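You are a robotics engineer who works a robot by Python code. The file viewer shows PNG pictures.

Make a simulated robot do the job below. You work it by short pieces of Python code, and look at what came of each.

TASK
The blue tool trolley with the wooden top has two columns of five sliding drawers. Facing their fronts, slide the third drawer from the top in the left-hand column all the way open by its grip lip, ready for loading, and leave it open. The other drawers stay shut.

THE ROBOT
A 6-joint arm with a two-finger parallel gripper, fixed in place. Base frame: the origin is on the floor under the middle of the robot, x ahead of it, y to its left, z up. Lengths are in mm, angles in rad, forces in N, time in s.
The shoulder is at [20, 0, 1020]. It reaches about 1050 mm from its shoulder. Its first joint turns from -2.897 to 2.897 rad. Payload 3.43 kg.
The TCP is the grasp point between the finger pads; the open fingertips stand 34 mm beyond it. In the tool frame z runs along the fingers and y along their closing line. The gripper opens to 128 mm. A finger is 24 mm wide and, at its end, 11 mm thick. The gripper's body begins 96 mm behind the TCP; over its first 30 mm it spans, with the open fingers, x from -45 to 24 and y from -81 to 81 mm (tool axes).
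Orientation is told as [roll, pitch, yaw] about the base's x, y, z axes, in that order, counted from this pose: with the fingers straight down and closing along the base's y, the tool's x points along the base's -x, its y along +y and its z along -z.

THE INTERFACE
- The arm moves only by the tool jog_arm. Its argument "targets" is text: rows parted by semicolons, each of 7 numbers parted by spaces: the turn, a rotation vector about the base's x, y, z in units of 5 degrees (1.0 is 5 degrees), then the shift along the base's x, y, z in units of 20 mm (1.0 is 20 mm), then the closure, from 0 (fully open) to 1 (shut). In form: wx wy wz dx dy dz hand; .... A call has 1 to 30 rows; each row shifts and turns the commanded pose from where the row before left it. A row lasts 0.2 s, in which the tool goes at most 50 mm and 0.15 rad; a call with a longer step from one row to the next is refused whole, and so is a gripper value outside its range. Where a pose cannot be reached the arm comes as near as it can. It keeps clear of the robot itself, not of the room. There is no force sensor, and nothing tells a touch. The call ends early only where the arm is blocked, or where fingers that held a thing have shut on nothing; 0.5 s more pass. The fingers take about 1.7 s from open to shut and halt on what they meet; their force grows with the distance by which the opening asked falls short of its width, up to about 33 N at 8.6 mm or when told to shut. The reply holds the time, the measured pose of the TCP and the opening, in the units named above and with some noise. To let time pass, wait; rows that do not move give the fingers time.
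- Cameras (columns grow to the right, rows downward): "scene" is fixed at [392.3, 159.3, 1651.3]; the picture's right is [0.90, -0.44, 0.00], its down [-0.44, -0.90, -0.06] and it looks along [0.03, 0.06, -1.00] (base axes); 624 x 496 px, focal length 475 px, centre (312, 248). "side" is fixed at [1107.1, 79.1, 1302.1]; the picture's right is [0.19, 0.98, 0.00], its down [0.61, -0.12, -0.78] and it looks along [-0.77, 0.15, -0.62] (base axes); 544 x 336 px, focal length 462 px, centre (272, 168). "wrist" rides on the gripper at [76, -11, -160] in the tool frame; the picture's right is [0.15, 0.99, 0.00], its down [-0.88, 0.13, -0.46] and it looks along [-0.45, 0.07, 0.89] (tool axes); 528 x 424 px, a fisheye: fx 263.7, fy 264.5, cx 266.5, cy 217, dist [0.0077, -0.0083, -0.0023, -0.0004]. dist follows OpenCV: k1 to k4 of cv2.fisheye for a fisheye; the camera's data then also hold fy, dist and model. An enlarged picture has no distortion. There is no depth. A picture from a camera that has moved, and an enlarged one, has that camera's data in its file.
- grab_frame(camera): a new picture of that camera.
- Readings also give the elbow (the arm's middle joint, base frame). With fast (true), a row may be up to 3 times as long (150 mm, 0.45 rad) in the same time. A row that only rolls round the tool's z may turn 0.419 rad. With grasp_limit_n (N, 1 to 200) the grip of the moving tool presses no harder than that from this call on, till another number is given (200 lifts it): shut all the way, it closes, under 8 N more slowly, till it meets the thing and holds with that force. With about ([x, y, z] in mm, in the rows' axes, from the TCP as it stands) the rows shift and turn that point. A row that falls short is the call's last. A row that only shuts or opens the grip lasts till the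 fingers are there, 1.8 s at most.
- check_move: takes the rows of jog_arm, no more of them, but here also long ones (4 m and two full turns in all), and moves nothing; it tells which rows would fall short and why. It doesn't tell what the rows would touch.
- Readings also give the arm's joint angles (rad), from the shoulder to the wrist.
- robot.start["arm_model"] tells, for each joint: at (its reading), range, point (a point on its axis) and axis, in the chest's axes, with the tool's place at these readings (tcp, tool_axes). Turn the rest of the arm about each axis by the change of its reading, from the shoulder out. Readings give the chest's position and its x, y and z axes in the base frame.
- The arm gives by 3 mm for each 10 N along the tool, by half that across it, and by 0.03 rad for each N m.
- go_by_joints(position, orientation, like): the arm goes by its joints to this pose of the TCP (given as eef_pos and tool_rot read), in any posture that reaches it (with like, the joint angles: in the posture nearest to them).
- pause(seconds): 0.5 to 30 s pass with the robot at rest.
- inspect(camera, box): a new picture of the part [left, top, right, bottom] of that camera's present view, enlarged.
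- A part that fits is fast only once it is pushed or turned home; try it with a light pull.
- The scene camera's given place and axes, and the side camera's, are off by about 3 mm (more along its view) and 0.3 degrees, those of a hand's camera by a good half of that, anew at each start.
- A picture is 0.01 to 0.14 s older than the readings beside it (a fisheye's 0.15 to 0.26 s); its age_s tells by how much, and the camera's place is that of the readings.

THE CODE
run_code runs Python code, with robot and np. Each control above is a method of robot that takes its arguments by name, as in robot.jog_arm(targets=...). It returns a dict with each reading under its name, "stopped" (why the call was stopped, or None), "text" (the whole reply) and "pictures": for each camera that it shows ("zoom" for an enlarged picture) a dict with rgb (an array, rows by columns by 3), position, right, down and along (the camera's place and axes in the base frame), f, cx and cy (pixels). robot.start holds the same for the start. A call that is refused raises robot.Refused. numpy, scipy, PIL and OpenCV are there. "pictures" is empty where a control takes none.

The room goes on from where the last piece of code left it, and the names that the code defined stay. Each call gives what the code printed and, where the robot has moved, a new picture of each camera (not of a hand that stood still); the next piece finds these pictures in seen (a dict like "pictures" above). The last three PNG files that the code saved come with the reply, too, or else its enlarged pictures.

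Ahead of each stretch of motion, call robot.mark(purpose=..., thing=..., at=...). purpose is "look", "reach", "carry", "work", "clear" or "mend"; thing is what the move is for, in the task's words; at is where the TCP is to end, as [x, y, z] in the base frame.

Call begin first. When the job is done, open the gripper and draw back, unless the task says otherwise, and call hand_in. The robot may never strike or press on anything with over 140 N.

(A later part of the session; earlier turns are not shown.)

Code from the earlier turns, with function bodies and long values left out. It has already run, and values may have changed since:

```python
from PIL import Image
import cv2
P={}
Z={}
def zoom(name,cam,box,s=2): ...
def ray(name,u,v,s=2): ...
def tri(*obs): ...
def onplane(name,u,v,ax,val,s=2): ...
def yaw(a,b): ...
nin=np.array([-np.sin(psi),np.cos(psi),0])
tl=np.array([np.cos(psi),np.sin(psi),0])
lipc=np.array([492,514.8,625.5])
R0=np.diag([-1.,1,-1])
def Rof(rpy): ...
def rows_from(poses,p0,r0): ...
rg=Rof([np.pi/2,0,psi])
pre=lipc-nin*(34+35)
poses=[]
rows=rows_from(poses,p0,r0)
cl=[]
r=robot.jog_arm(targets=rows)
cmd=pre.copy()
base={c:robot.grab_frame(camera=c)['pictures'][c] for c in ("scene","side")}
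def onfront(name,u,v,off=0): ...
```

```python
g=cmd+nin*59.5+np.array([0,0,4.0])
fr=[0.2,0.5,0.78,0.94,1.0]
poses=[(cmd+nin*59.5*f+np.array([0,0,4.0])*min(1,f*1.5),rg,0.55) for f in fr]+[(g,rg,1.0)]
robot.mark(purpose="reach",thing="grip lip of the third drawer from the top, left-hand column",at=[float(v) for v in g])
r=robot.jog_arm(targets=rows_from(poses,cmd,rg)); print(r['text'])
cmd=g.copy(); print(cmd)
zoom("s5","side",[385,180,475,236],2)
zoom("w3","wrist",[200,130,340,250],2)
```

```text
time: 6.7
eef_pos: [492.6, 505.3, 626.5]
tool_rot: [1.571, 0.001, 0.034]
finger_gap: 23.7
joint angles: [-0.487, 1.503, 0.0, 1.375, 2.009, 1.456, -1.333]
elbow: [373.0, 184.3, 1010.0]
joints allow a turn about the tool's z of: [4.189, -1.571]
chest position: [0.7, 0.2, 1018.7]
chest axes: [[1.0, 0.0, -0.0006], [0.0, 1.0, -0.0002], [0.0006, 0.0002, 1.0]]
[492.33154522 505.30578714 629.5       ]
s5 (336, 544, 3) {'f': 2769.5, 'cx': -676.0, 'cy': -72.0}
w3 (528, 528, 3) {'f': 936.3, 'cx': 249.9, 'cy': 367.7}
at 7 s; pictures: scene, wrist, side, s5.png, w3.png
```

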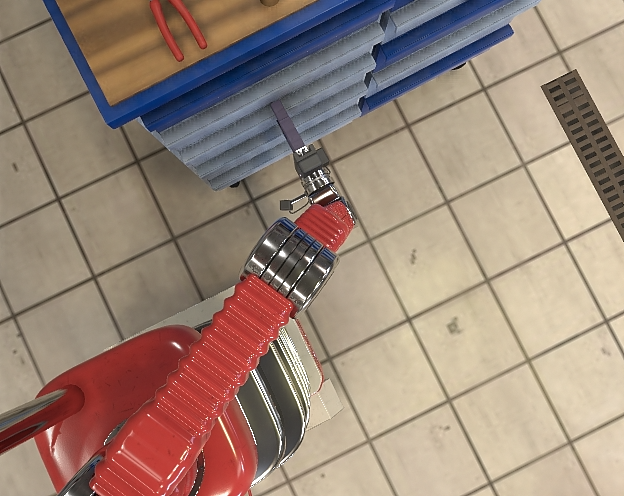

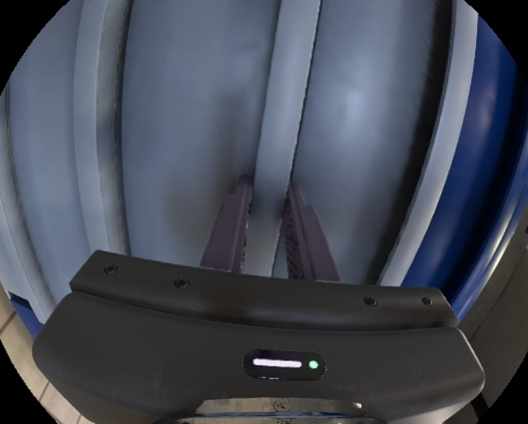

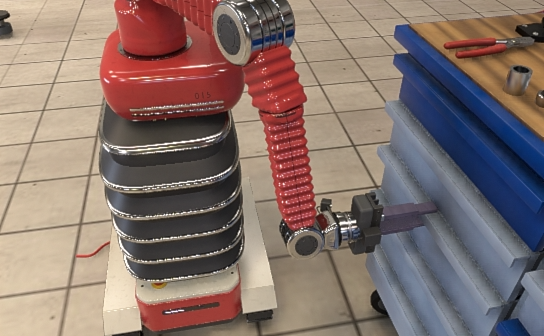

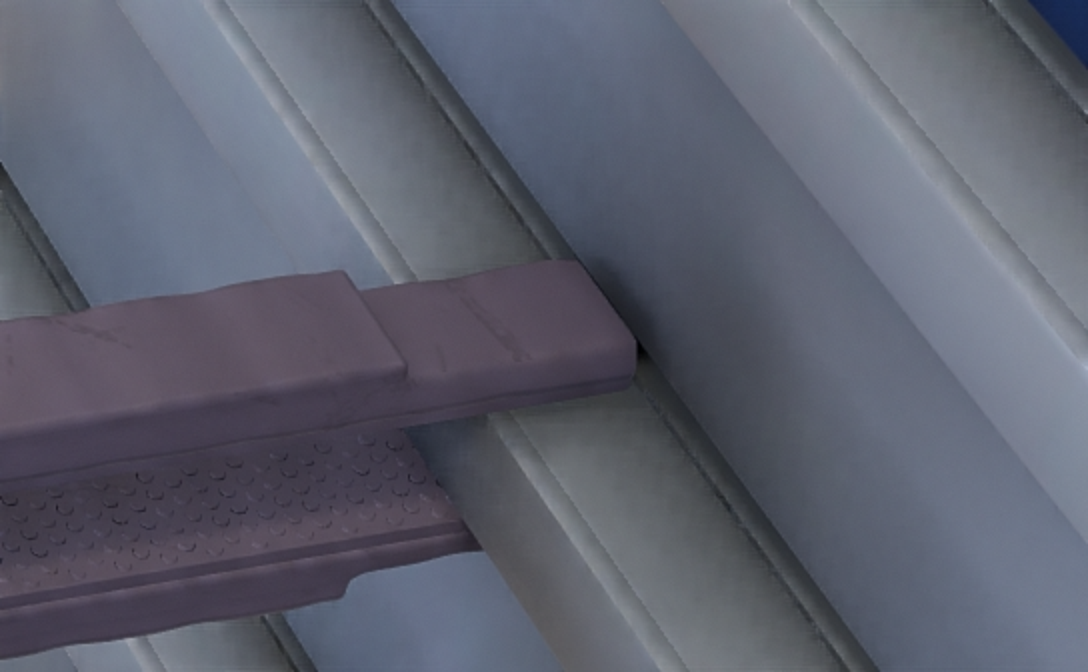

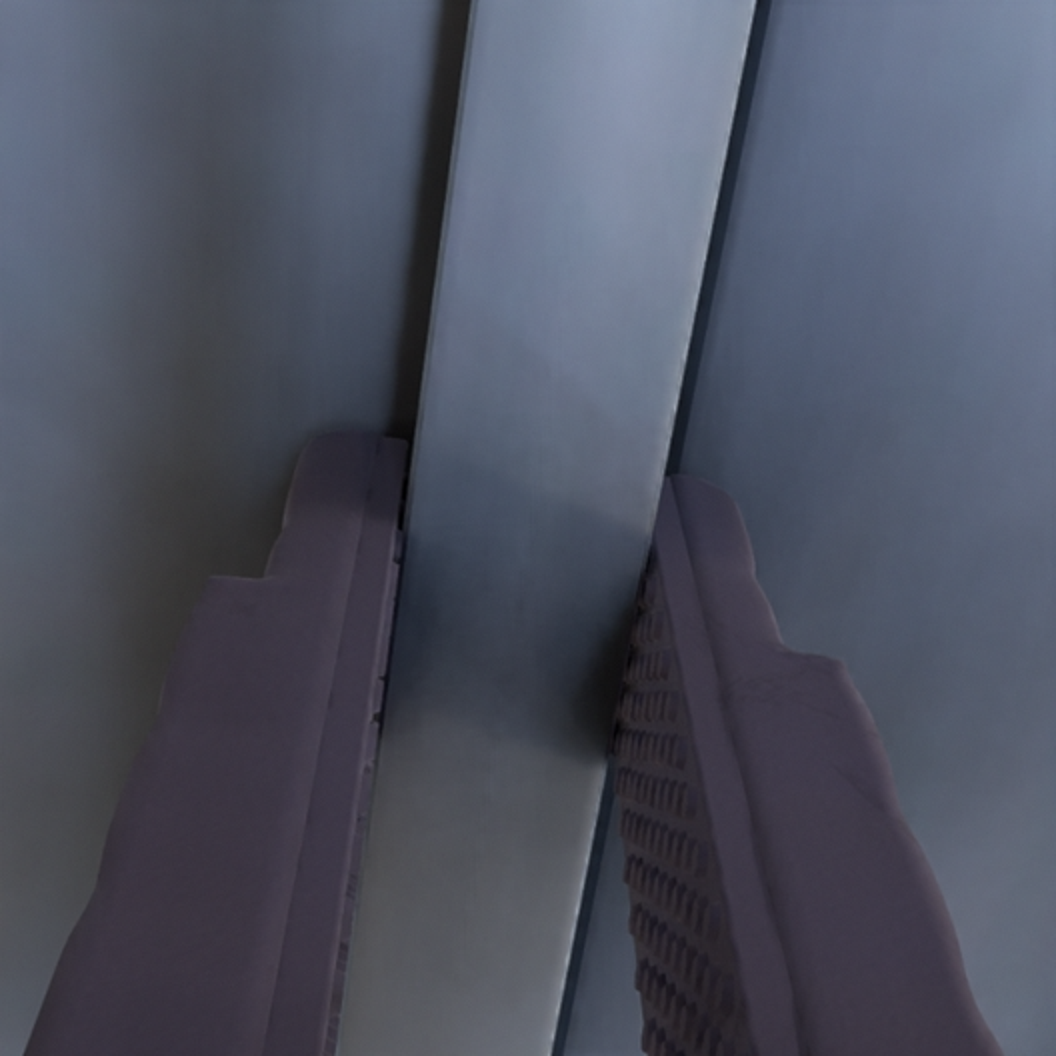

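```python
g0=np.array(r['eef_pos'])
def pull(steps,dz=0,dt=0,h=1.0):
    global cmd,r
    S=np.cumsum(steps); n=len(steps)
    poses=[(cmd-nin*s+(np.array([0,0,dz])+tl*dt)*min(1,(i+1)/min(3,n)),rg,h) for i,s in enumerate(S)]
    robot.mark(purpose="work",thing="third drawer from the top, left-hand column, pulled open by its grip lip",at=[float(v) for v in poses[-1][0]])
    r=robot.jog_arm(targets=rows_from(poses,cmd,rg)); cmd=poses[-1][0].copy()
    e=np.array(r['eef_pos'])-cmd
    print(r['text']); print("out",round(float((g0-np.array(r['eef_pos']))@nin),1),"lag",round(float(e@nin),1),"lat",round(float(e@tl),1),"dz",round(float(e[2]),1),"stopped",r['stopped'])
    return float(e@nin)
pull([3,6,10,14,18,20,20,20,20,18,15,10,6],dz=-2)
zoom("w4","wrist",[200,130,340,250],2)
zoom("s6","side",[290,110,544,336],2)
zoom("c4","scene",[140,20,430,270],2)
```

```text
time: 9.7
eef_pos: [498.3, 324.6, 628.0]
tool_rot: [1.572, 0.0, 0.04]
finger_gap: 23.7
joint angles: [-0.152, 1.466, 0.0, 1.543, 1.682, 1.557, -1.438]
elbow: [416.0, 62.4, 1019.9]
joints allow a turn about the tool's z of: [4.363, -1.571]
chest position: [0.5, 0.1, 1018.7]
chest axes: [[1.0, 0.0, -0.0004], [0.0, 1.0, -0.0001], [0.0004, 0.0001, 1.0]]
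out 180.8 lag -0.8 lat -0.3 dz 0.5 stopped None
w4 (528, 528, 3) {'f': 936.3, 'cx': 249.9, 'cy': 367.7}
s6 (336, 544, 3) {'f': 686.2, 'cx': 139.6, 'cy': 86.2}
c4 (496, 624, 3) {'f': 942.2, 'cx': 365.6, 'cy': 452.4}
at 10 s; pictures: scene, wrist, side, w4.png, s6.png, c4.png
```

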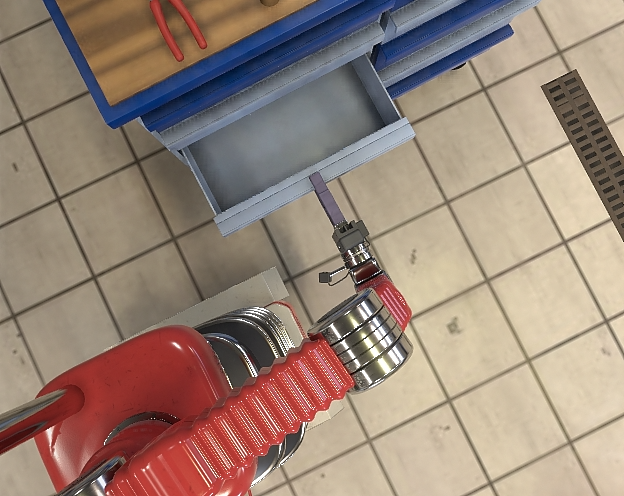

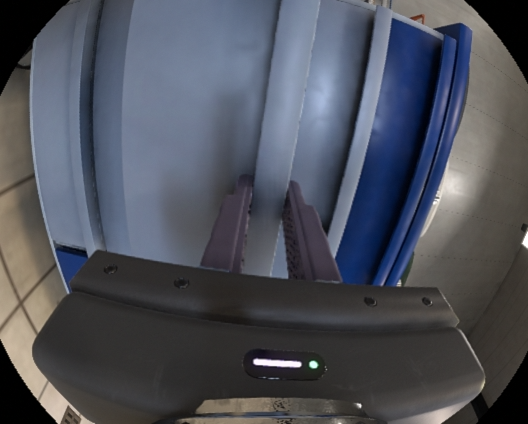

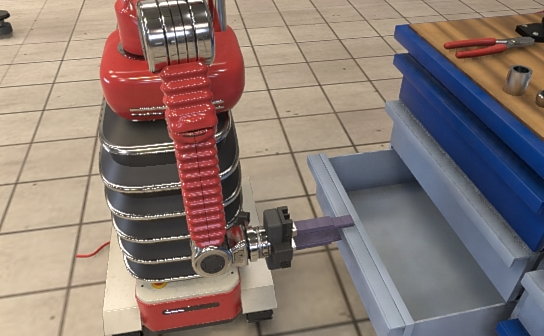

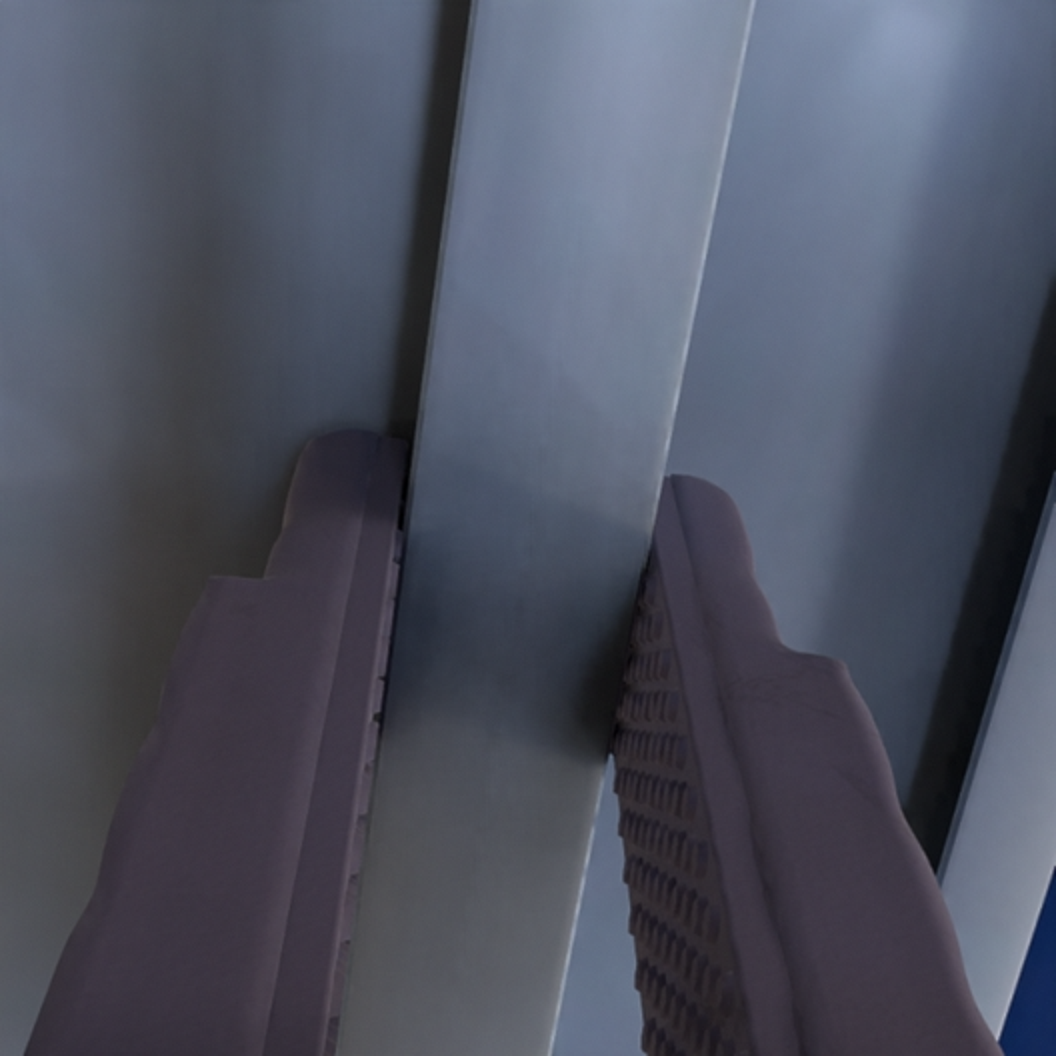

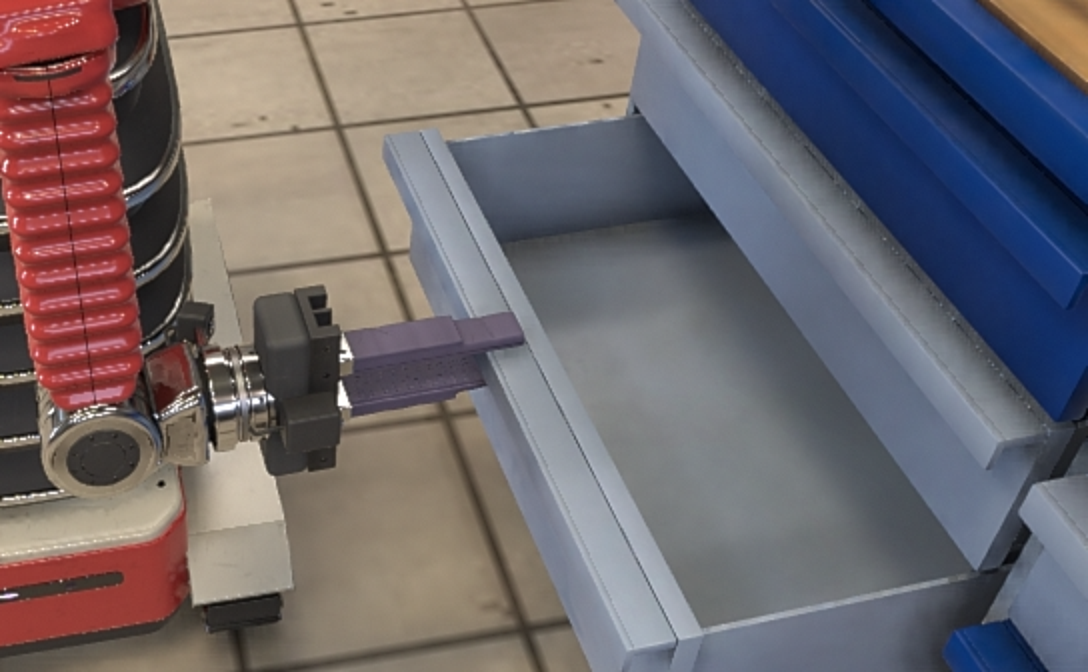

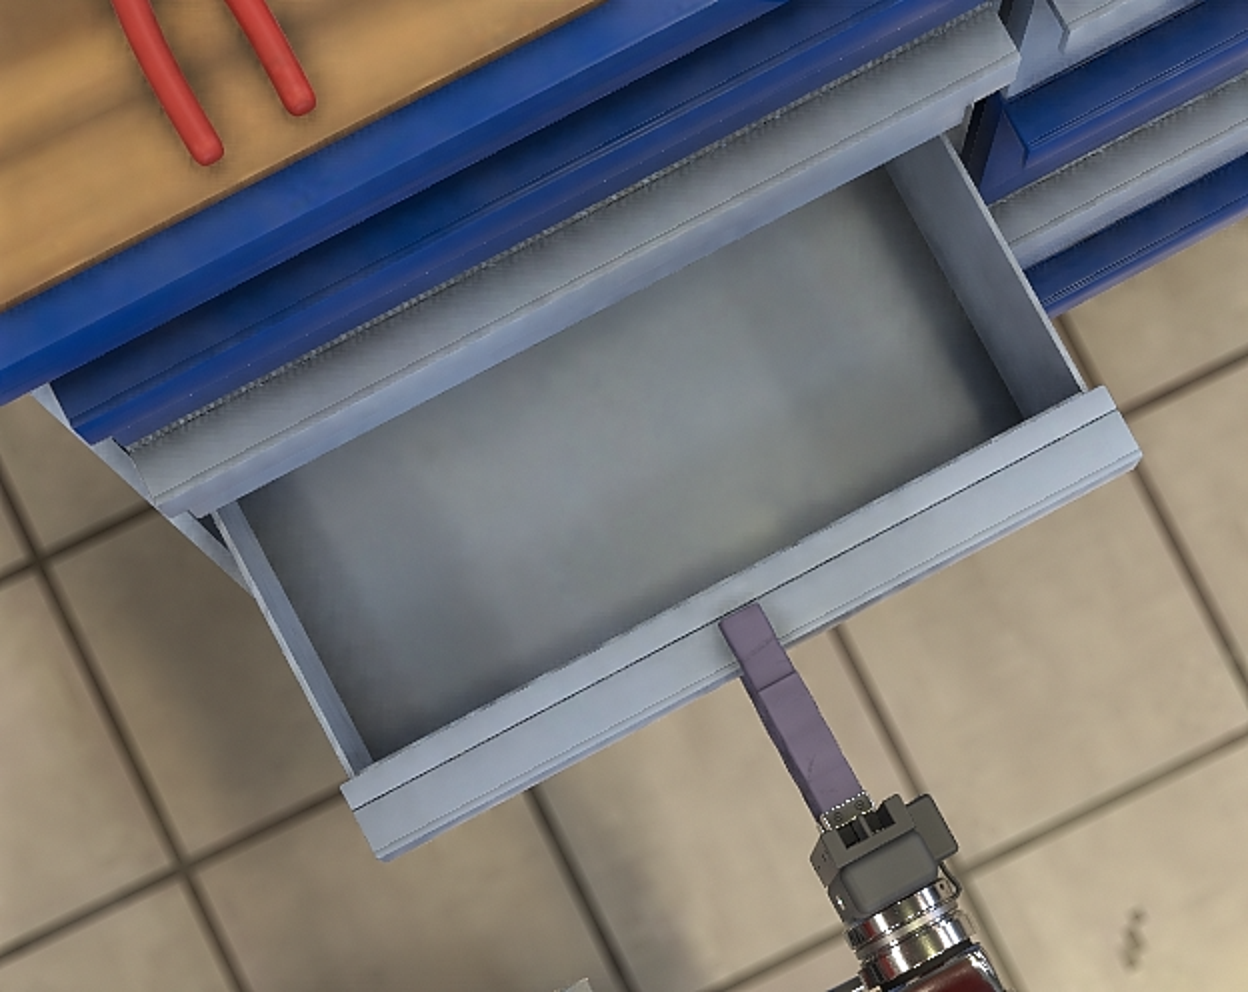

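```python
import io,contextlib
def gray(p): return cv2.cvtColor(p['rgb'],cv2.COLOR_RGB2GRAY).astype(np.float32)
def shift_trolley(p):
    T=gray(base['scene'])[15:135,75:215]; S=gray(p)[5:145,65:225]
    m=cv2.matchTemplate(S,T,cv2.TM_CCOEFF_NORMED); _,_,_,l=cv2.minMaxLoc(m); return l[0]-10,l[1]-10
def proj(p,X):
    d=np.array(X)-p['position']; z=d@p['along']
    return p['cx']+p['f']*(d@p['right'])/z, p['cy']+p['f']*(d@p['down'])/z
def lip_out(p,guess):
    # lip's front edge (blue-grey against the floor) in the scene picture
    res=[]
    for t in (120,150,180,205):
        ss=np.arange(guess-25,guess+15,0.5)
        uv=np.array([proj(p,np.array([492,512,614])+tl*t-nin*s) for s in ss]).astype(np.float32)-0.5
        im=p['rgb'].astype(np.float32); c=cv2.remap(im[...,2]-im[...,0],uv[None,:,0],uv[None,:,1],cv2.INTER_LINEAR)[0]
        k=np.argmax(c<0); res.append(ss[k])
    return float(np.median(res))
p=robot.grab_frame(camera="scene")['pictures']['scene']; off=lip_out(p,180)-180.3; print(off,shift_trolley(p))
for k in range(9):
    with contextlib.redirect_stdout(io.StringIO()):
        lag=pull([11,11])
    e=np.array(r['eef_pos'])-cmd; out=float((g0-np.array(r['eef_pos']))@nin)
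    p=r['pictures'].get('scene') or robot.grab_frame(camera="scene")['pictures']['scene']
    vis=lip_out(p,out)-off; sh=shift_trolley(p)
    print(r['time'],"out",round(out,1),"seen",round(vis,1),"lag",round(lag,1),"lat",round(float(e@tl),1),"dz",round(e[2],1),"gap",r['finger_gap'],"trolley",sh,r['stopped'])
    if lag>2.5 or r['stopped'] or r['finger_gap']<20 or max(map(abs,sh))>1 or abs(vis-out)>5: break
zoom("s7","side",[230,110,544,336],2)
zoom("c5","scene",[140,20,480,340],2)
```

```text
-2.0500000000000114 (0, 0)
10.6 out 201.6 seen 202.9 lag 0.4 lat -0.4 dz -0.3 gap 23.7 trolley (0, 0) None
11.4 out 223.7 seen 225.8 lag 0.3 lat -0.2 dz 1.0 gap 23.7 trolley (0, 0) None
12.2 out 245.5 seen 248.1 lag 0.5 lat -0.5 dz 1.2 gap 23.7 trolley (0, 0) None
13.0 out 269.1 seen 270.2 lag -1.2 lat -0.3 dz 0.1 gap 23.7 trolley (0, 0) None
13.8 out 289.3 seen 292.9 lag 0.7 lat -1.1 dz 1.3 gap 23.7 trolley (0, 0) None
14.7 out 313.2 seen 315.0 lag -1.2 lat -0.1 dz -0.2 gap 23.7 trolley (0, 0) None
15.5 out 334.1 seen 337.1 lag -0.1 lat -0.9 dz 0.3 gap 23.7 trolley (0, 0) None
16.3 out 355.0 seen 357.8 lag 1.0 lat -0.1 dz -0.1 gap 23.7 trolley (0, 0) None
17.1 out 377.9 seen 381.2 lag 0.1 lat -0.8 dz 0.5 gap 23.7 trolley (0, 0) None
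s7 (336, 544, 3) {'f': 686.2, 'cx': 139.6, 'cy': 86.2}
c5 (496, 624, 3) {'f': 736.1, 'cx': 315.1, 'cy': 353.4}
at 17 s; pictures: scene, wrist, side, s7.png, c5.png
```

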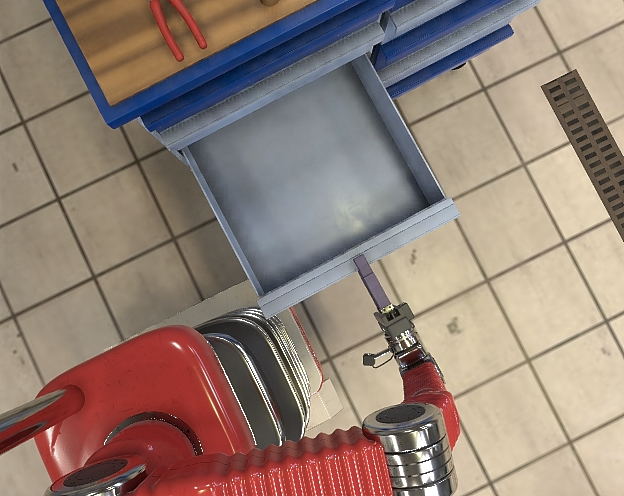

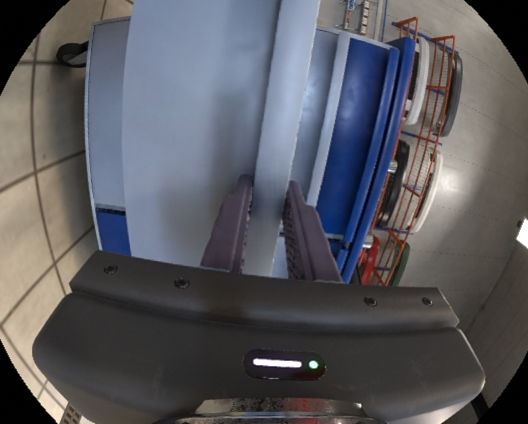

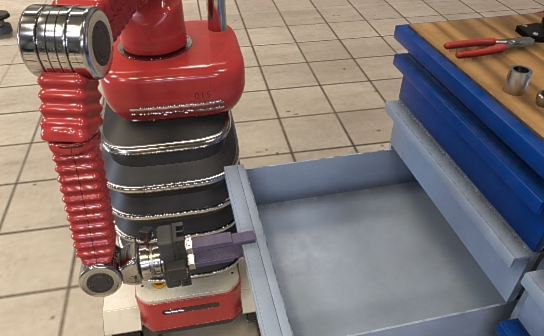

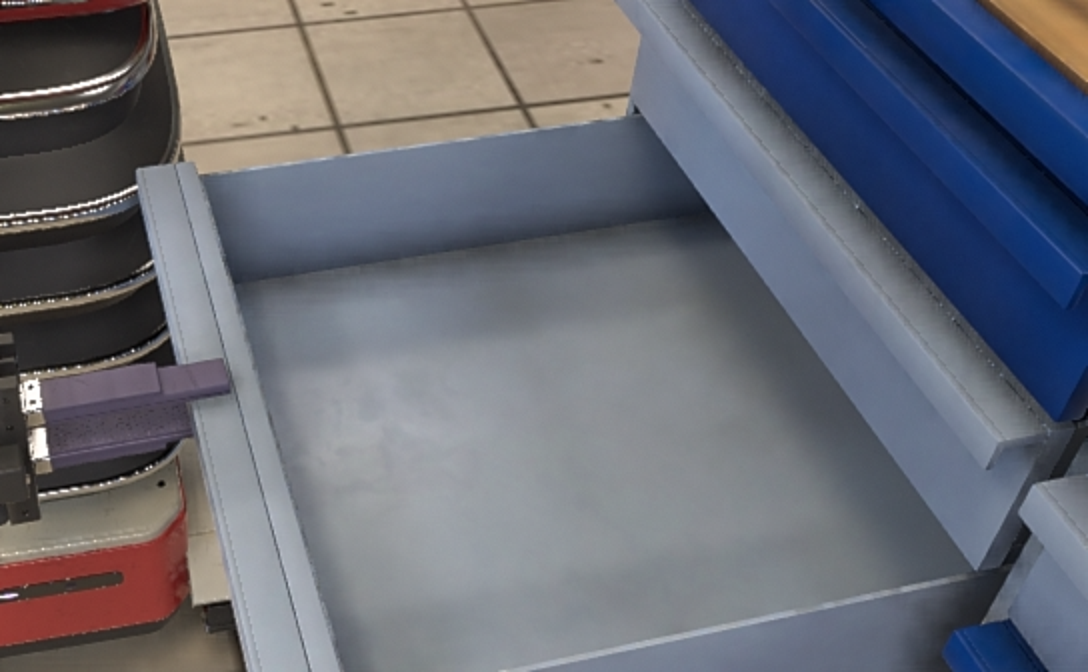

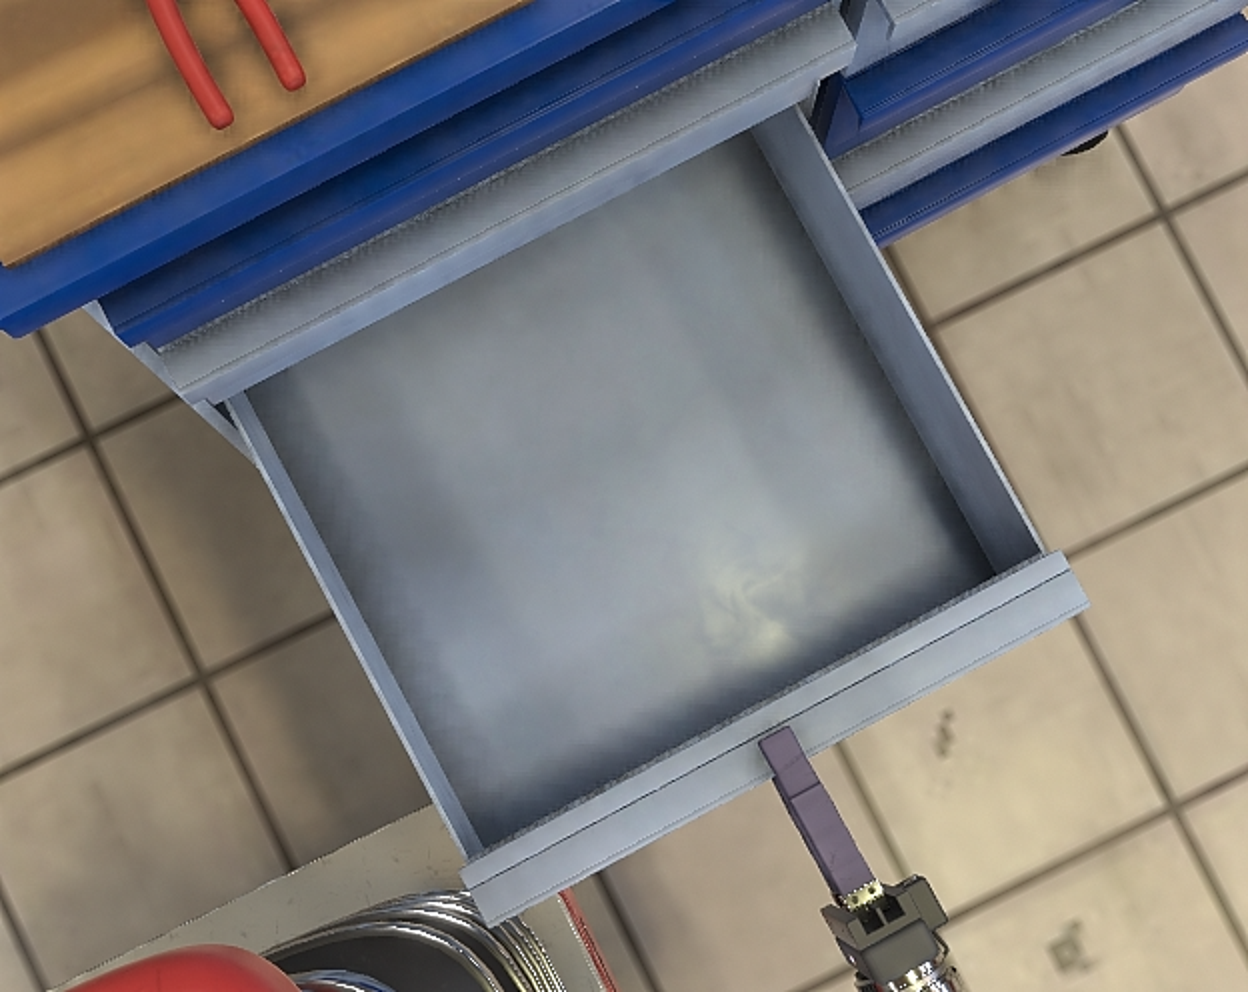

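```python
Z['side0']=P['side']; Z['scene0']=P['scene']
for uv in [(352,236),(335,303),(345,378),(352,432),(358,478),(364,520),(372,556)]:
    print(onplane('side0',*uv,1,0.0))
# draw the drawer's left-end path in the start scene picture
im=cv2.resize(P['scene']['rgb'],None,fx=2,fy=2,interpolation=cv2.INTER_CUBIC).copy()
for z,c in((636,(0,255,0)),(495,(255,255,0))):
    a=proj(P['scene'],np.array([253,503,z])-nin*300); b=proj(P['scene'],np.array([253,503,z])-nin*550)
    cv2.line(im,(int(a[0]*2),int(a[1]*2)),(int(b[0]*2),int(b[1]*2)),c,1)
# rays of the ring rims from the side camera, ticks for height
for uv in [(335,303),(345,378),(352,432),(358,478)]:
    for z in range(400,760,20):
        X=onplane('side0',*uv,2,z); a=proj(P['scene'],X)
        if 150<X[0]<290:
            cv2.circle(im,(int(a[0]*2),int(a[1]*2)),2,(255,0,255),-1); print(uv,X,np.round(np.array(a)*2))
Image.fromarray(im[520:992,330:730]).resize((800,944)).save("clr.png")
```

```text
[-479.6    0.   319.4]
[169.8   0.  629. ]
[215.2   0.  546.5]
[251.4   0.  488.1]
[282.2   0.  437.1]
[304.3   0.  382.3]
[286.8   0.  287.6]
(335, 303) [157.2  -1.1 620. ] [491. 789.]
(335, 303) [185.    1.3 640. ] [512. 780.]
(335, 303) [212.9   3.6 660. ] [533. 771.]
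(335, 303) [240.7   6.  680. ] [555. 761.]
(335, 303) [268.6   8.3 700. ] [578. 750.]
(345, 378) [160.4  -4.9 500. ] [509. 767.]
(345, 378) [184.   -2.8 520. ] [525. 760.]
(345, 378) [207.6  -0.7 540. ] [540. 753.]
(345, 378) [231.2   1.4 560. ] [557. 745.]
(345, 378) [254.8   3.5 580. ] [574. 738.]
(345, 378) [278.4   5.6 600. ] [592. 730.]
(352, 432) [158.9  -8.6 400. ] [519. 753.]
(352, 432) [179.9  -6.6 420. ] [531. 747.]
(352, 432) [200.9  -4.7 440. ] [544. 742.]
(352, 432) [221.9  -2.7 460. ] [557. 736.]
(352, 432) [243.   -0.8 480. ] [571. 730.]
(352, 432) [264.    1.2 500. ] [585. 723.]
(352, 432) [285.    3.1 520. ] [600. 717.]
(358, 478) [246.9  -3.4 400. ] [578. 719.]
(358, 478) [266.   -1.6 420. ] [590. 714.]
(358, 478) [2.85e+02 3.00e-01 4.40e+02] [602. 708.]
at 17 s; pictures: clr.png
```

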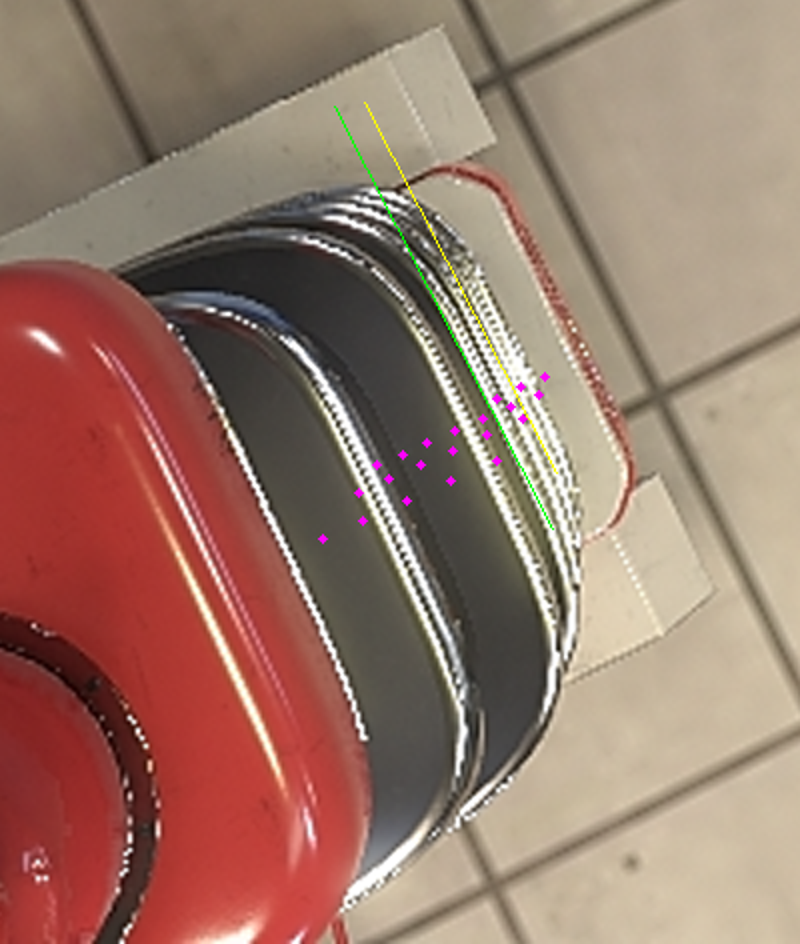

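```python
for k in range(4):
    with contextlib.redirect_stdout(io.StringIO()):
        lag=pull([10,10])
    e=np.array(r['eef_pos'])-cmd; out=float((g0-np.array(r['eef_pos']))@nin)
    p=r['pictures'].get('scene') or robot.grab_frame(camera="scene")['pictures']['scene']
    vis=lip_out(p,out)-off-3; sh=shift_trolley(p)
    print(r['time'],"out",round(out,1),"seen",round(vis,1),"lag",round(lag,1),"lat",round(float(e@tl),1),"dz",round(e[2],1),"gap",r['finger_gap'],"trolley",sh,r['stopped'])
    if lag>2.5 or r['stopped'] or r['finger_gap']<20 or max(map(abs,sh))>1 or abs(vis-out)>4: break
print(r['text'])
zoom("w5","wrist",[200,130,340,250],2)
zoom("s8","side",[150,110,544,336],2)
zoom("c6","scene",[220,260,400,400],2)
```

```text
18.0 out 399.2 seen 398.3 lag -1.2 lat -0.3 dz 1.0 gap 23.7 trolley (0, 0) None
18.8 out 418.8 seen 418.8 lag -0.8 lat 0.9 dz 0.0 gap 23.7 trolley (0, 0) None
19.6 out 438.6 seen 439.7 lag -0.6 lat -1.0 dz 0.3 gap 23.7 trolley (0, 0) None
20.3 out 459.4 seen 459.7 lag -1.4 lat 0.7 dz 0.6 gap 23.7 trolley (0, 0) None
time: 20.3
eef_pos: [509.1, 46.2, 628.1]
tool_rot: [1.572, 0.001, 0.039]
finger_gap: 23.7
joint angles: [0.389, 1.499, 0.0, 1.393, 1.154, 1.676, -1.344]
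elbow: [389.2, -153.2, 1007.8]
joints allow a turn about the tool's z of: [4.363, -1.571]
chest position: [0.4, 0.0, 1018.7]
chest axes: [[1.0, 0.0, -0.0003], [0.0, 1.0, 0.0], [0.0003, 0.0, 1.0]]
w5 (528, 528, 3) {'f': 936.3, 'cx': 249.9, 'cy': 367.7}
s8 (336, 544, 3) {'f': 637.3, 'cx': 168.4, 'cy': 104.0}
c6 (496, 624, 3) {'f': 1646.3, 'cx': 318.9, 'cy': -36.3}
at 20 s; pictures: scene, wrist, side, w5.png, s8.png, c6.png
```

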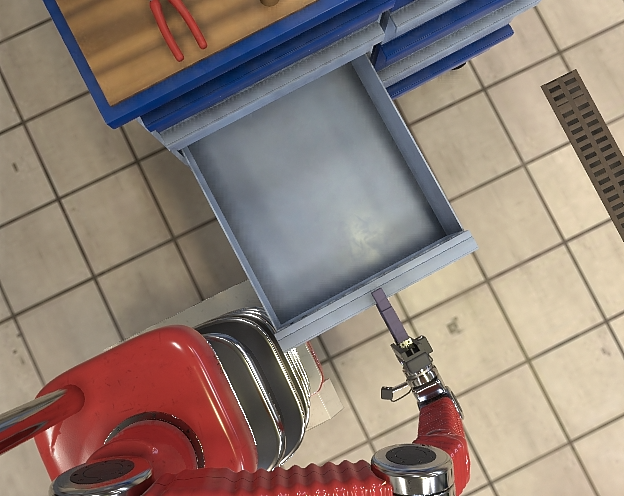

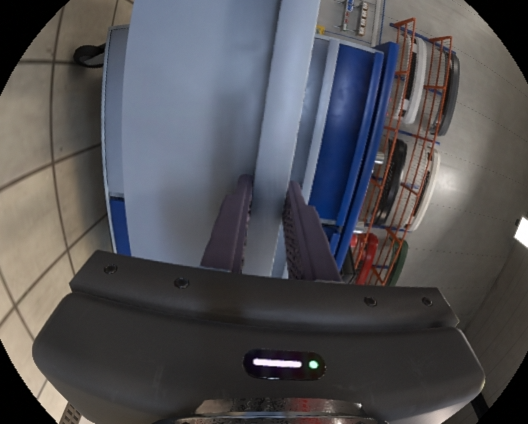

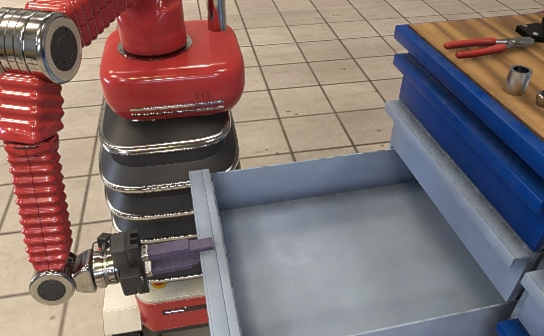

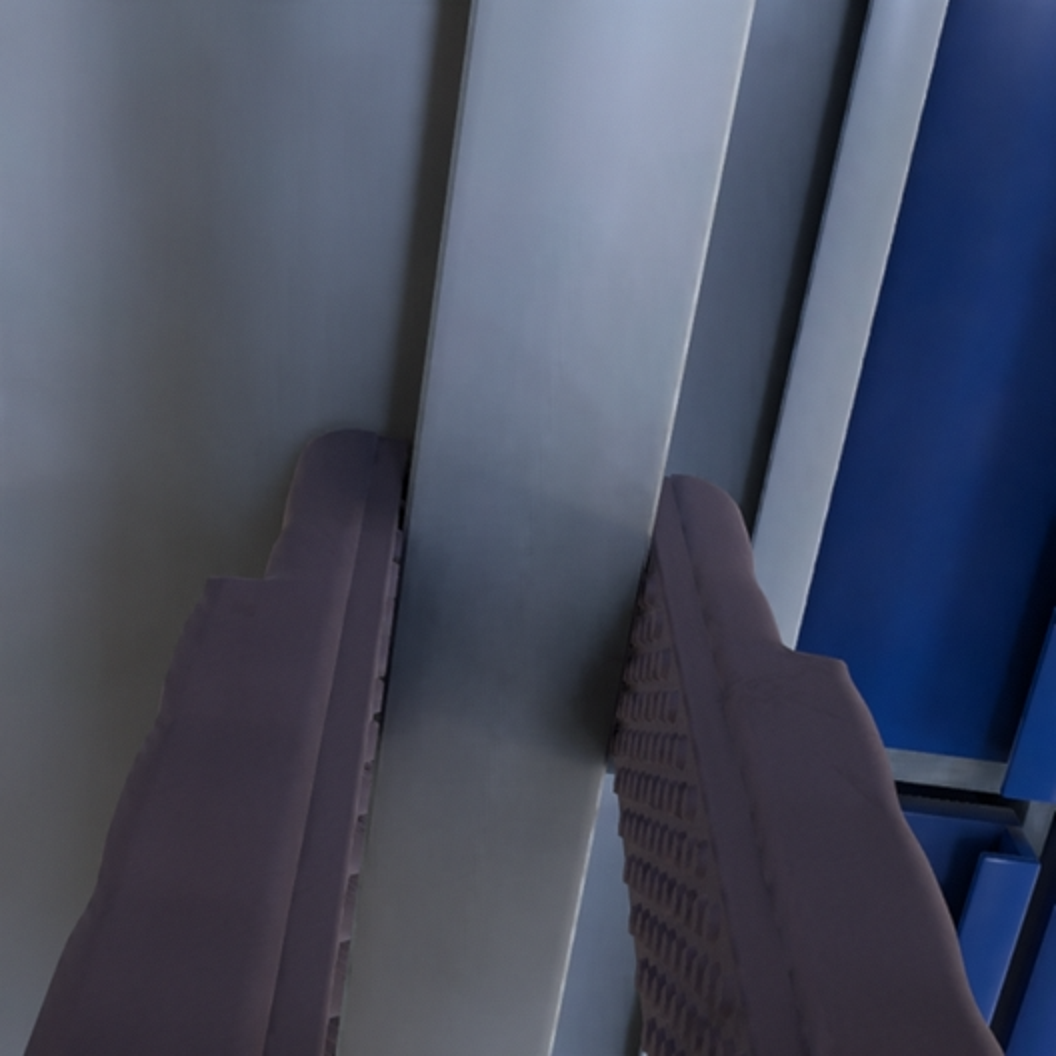

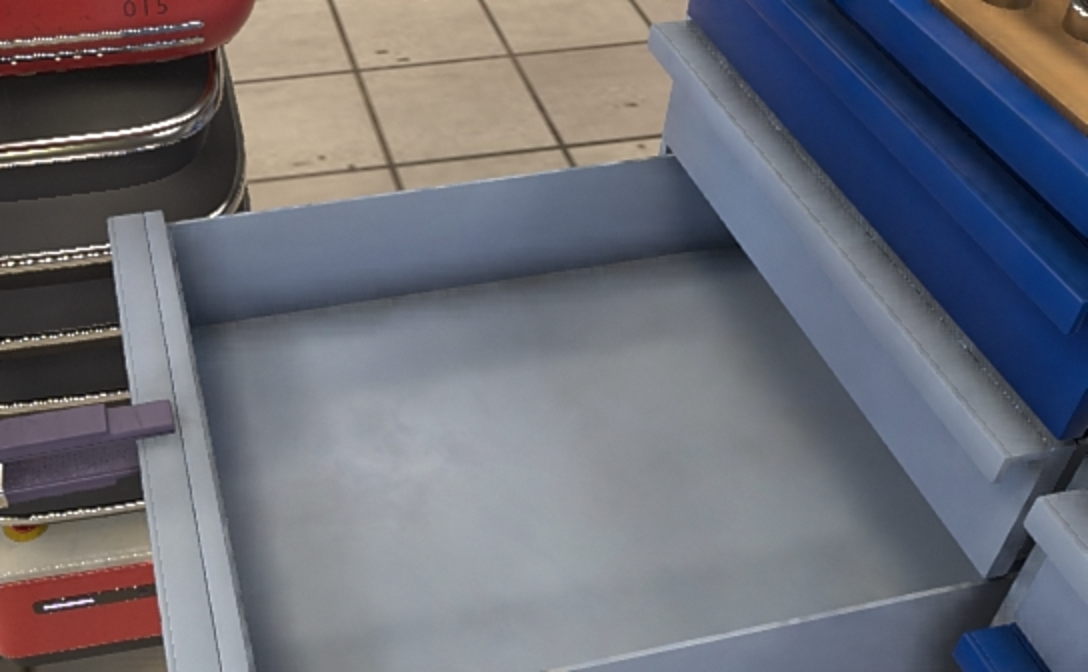

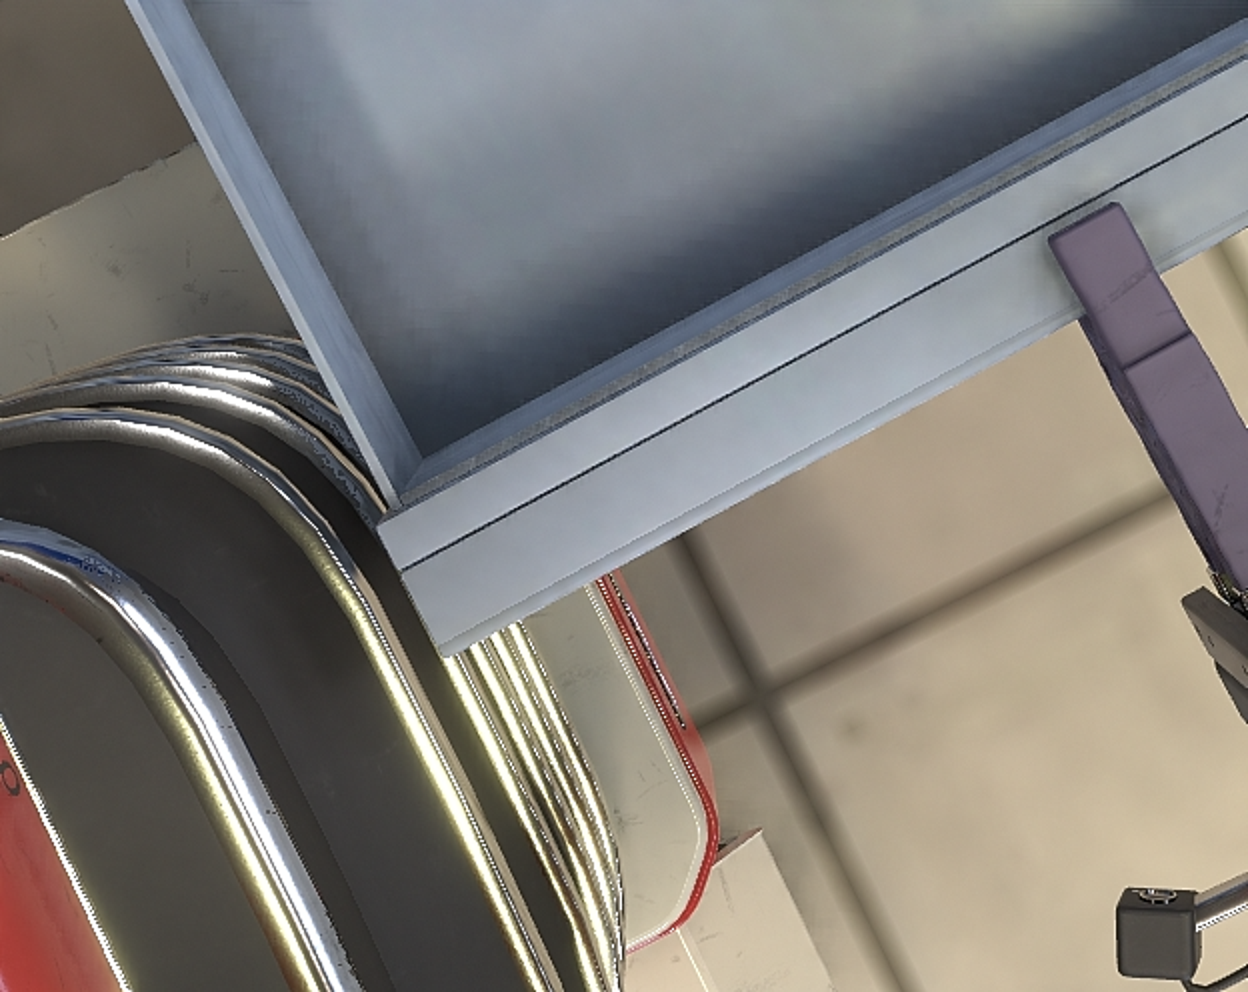

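```python
for k in range(6):
    with contextlib.redirect_stdout(io.StringIO()):
        lag=pull([9,8])
    e=np.array(r['eef_pos'])-cmd; out=float((g0-np.array(r['eef_pos']))@nin)
    p=r['pictures'].get('scene') or robot.grab_frame(camera="scene")['pictures']['scene']
    vis=lip_out(p,out)-off-3.5; sh=shift_trolley(p)
    print(r['time'],"out",round(out,1),"seen",round(vis,1),"lag",round(lag,1),"lat",round(float(e@tl),1),"dz",round(e[2],1),"gap",r['finger_gap'],"trolley",sh,r['stopped'])
    if lag>2.0 or r['stopped'] or r['finger_gap']<20 or max(map(abs,sh))>1 or abs(vis-out)>4: break
print(r['text'])
zoom("w6","wrist",[200,130,340,250],2)
zoom("s9","side",[120,110,544,336],2)
zoom("c7","scene",[230,280,410,420],2)
```

```text
21.2 out 474.6 seen 476.7 lag 0.4 lat -1.7 dz 0.3 gap 23.7 trolley (0, 0) None
22.0 out 492.5 seen 493.5 lag -0.5 lat -0.9 dz 0.3 gap 23.7 trolley (0, 0) None
22.7 out 509.2 seen 511.2 lag -0.2 lat -1.1 dz 0.2 gap 23.7 trolley (0, 0) None
23.3 out 523.6 seen 526.1 lag 2.4 lat -0.9 dz 0.5 gap 23.7 trolley (0, 0) None
time: 23.3
eef_pos: [509.7, -18.0, 628.0]
tool_rot: [1.572, 0.0, 0.04]
finger_gap: 23.7
joint angles: [0.492, 1.529, 0.0, 1.283, 1.063, 1.737, -1.286]
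elbow: [374.7, -190.3, 993.4]
joints allow a turn about the tool's z of: [4.189, -1.571]
chest position: [0.6, 0.1, 1018.7]
chest axes: [[1.0, 0.0, -0.0004], [0.0, 1.0, -0.0001], [0.0004, 0.0001, 1.0]]
w6 (528, 528, 3) {'f': 936.3, 'cx': 249.9, 'cy': 367.7}
s9 (336, 544, 3) {'f': 592.2, 'cx': 195.0, 'cy': 120.5}
c7 (496, 624, 3) {'f': 1646.3, 'cx': 284.3, 'cy': -105.6}
at 23 s; pictures: scene, wrist, side, w6.png, s9.png, c7.png
```

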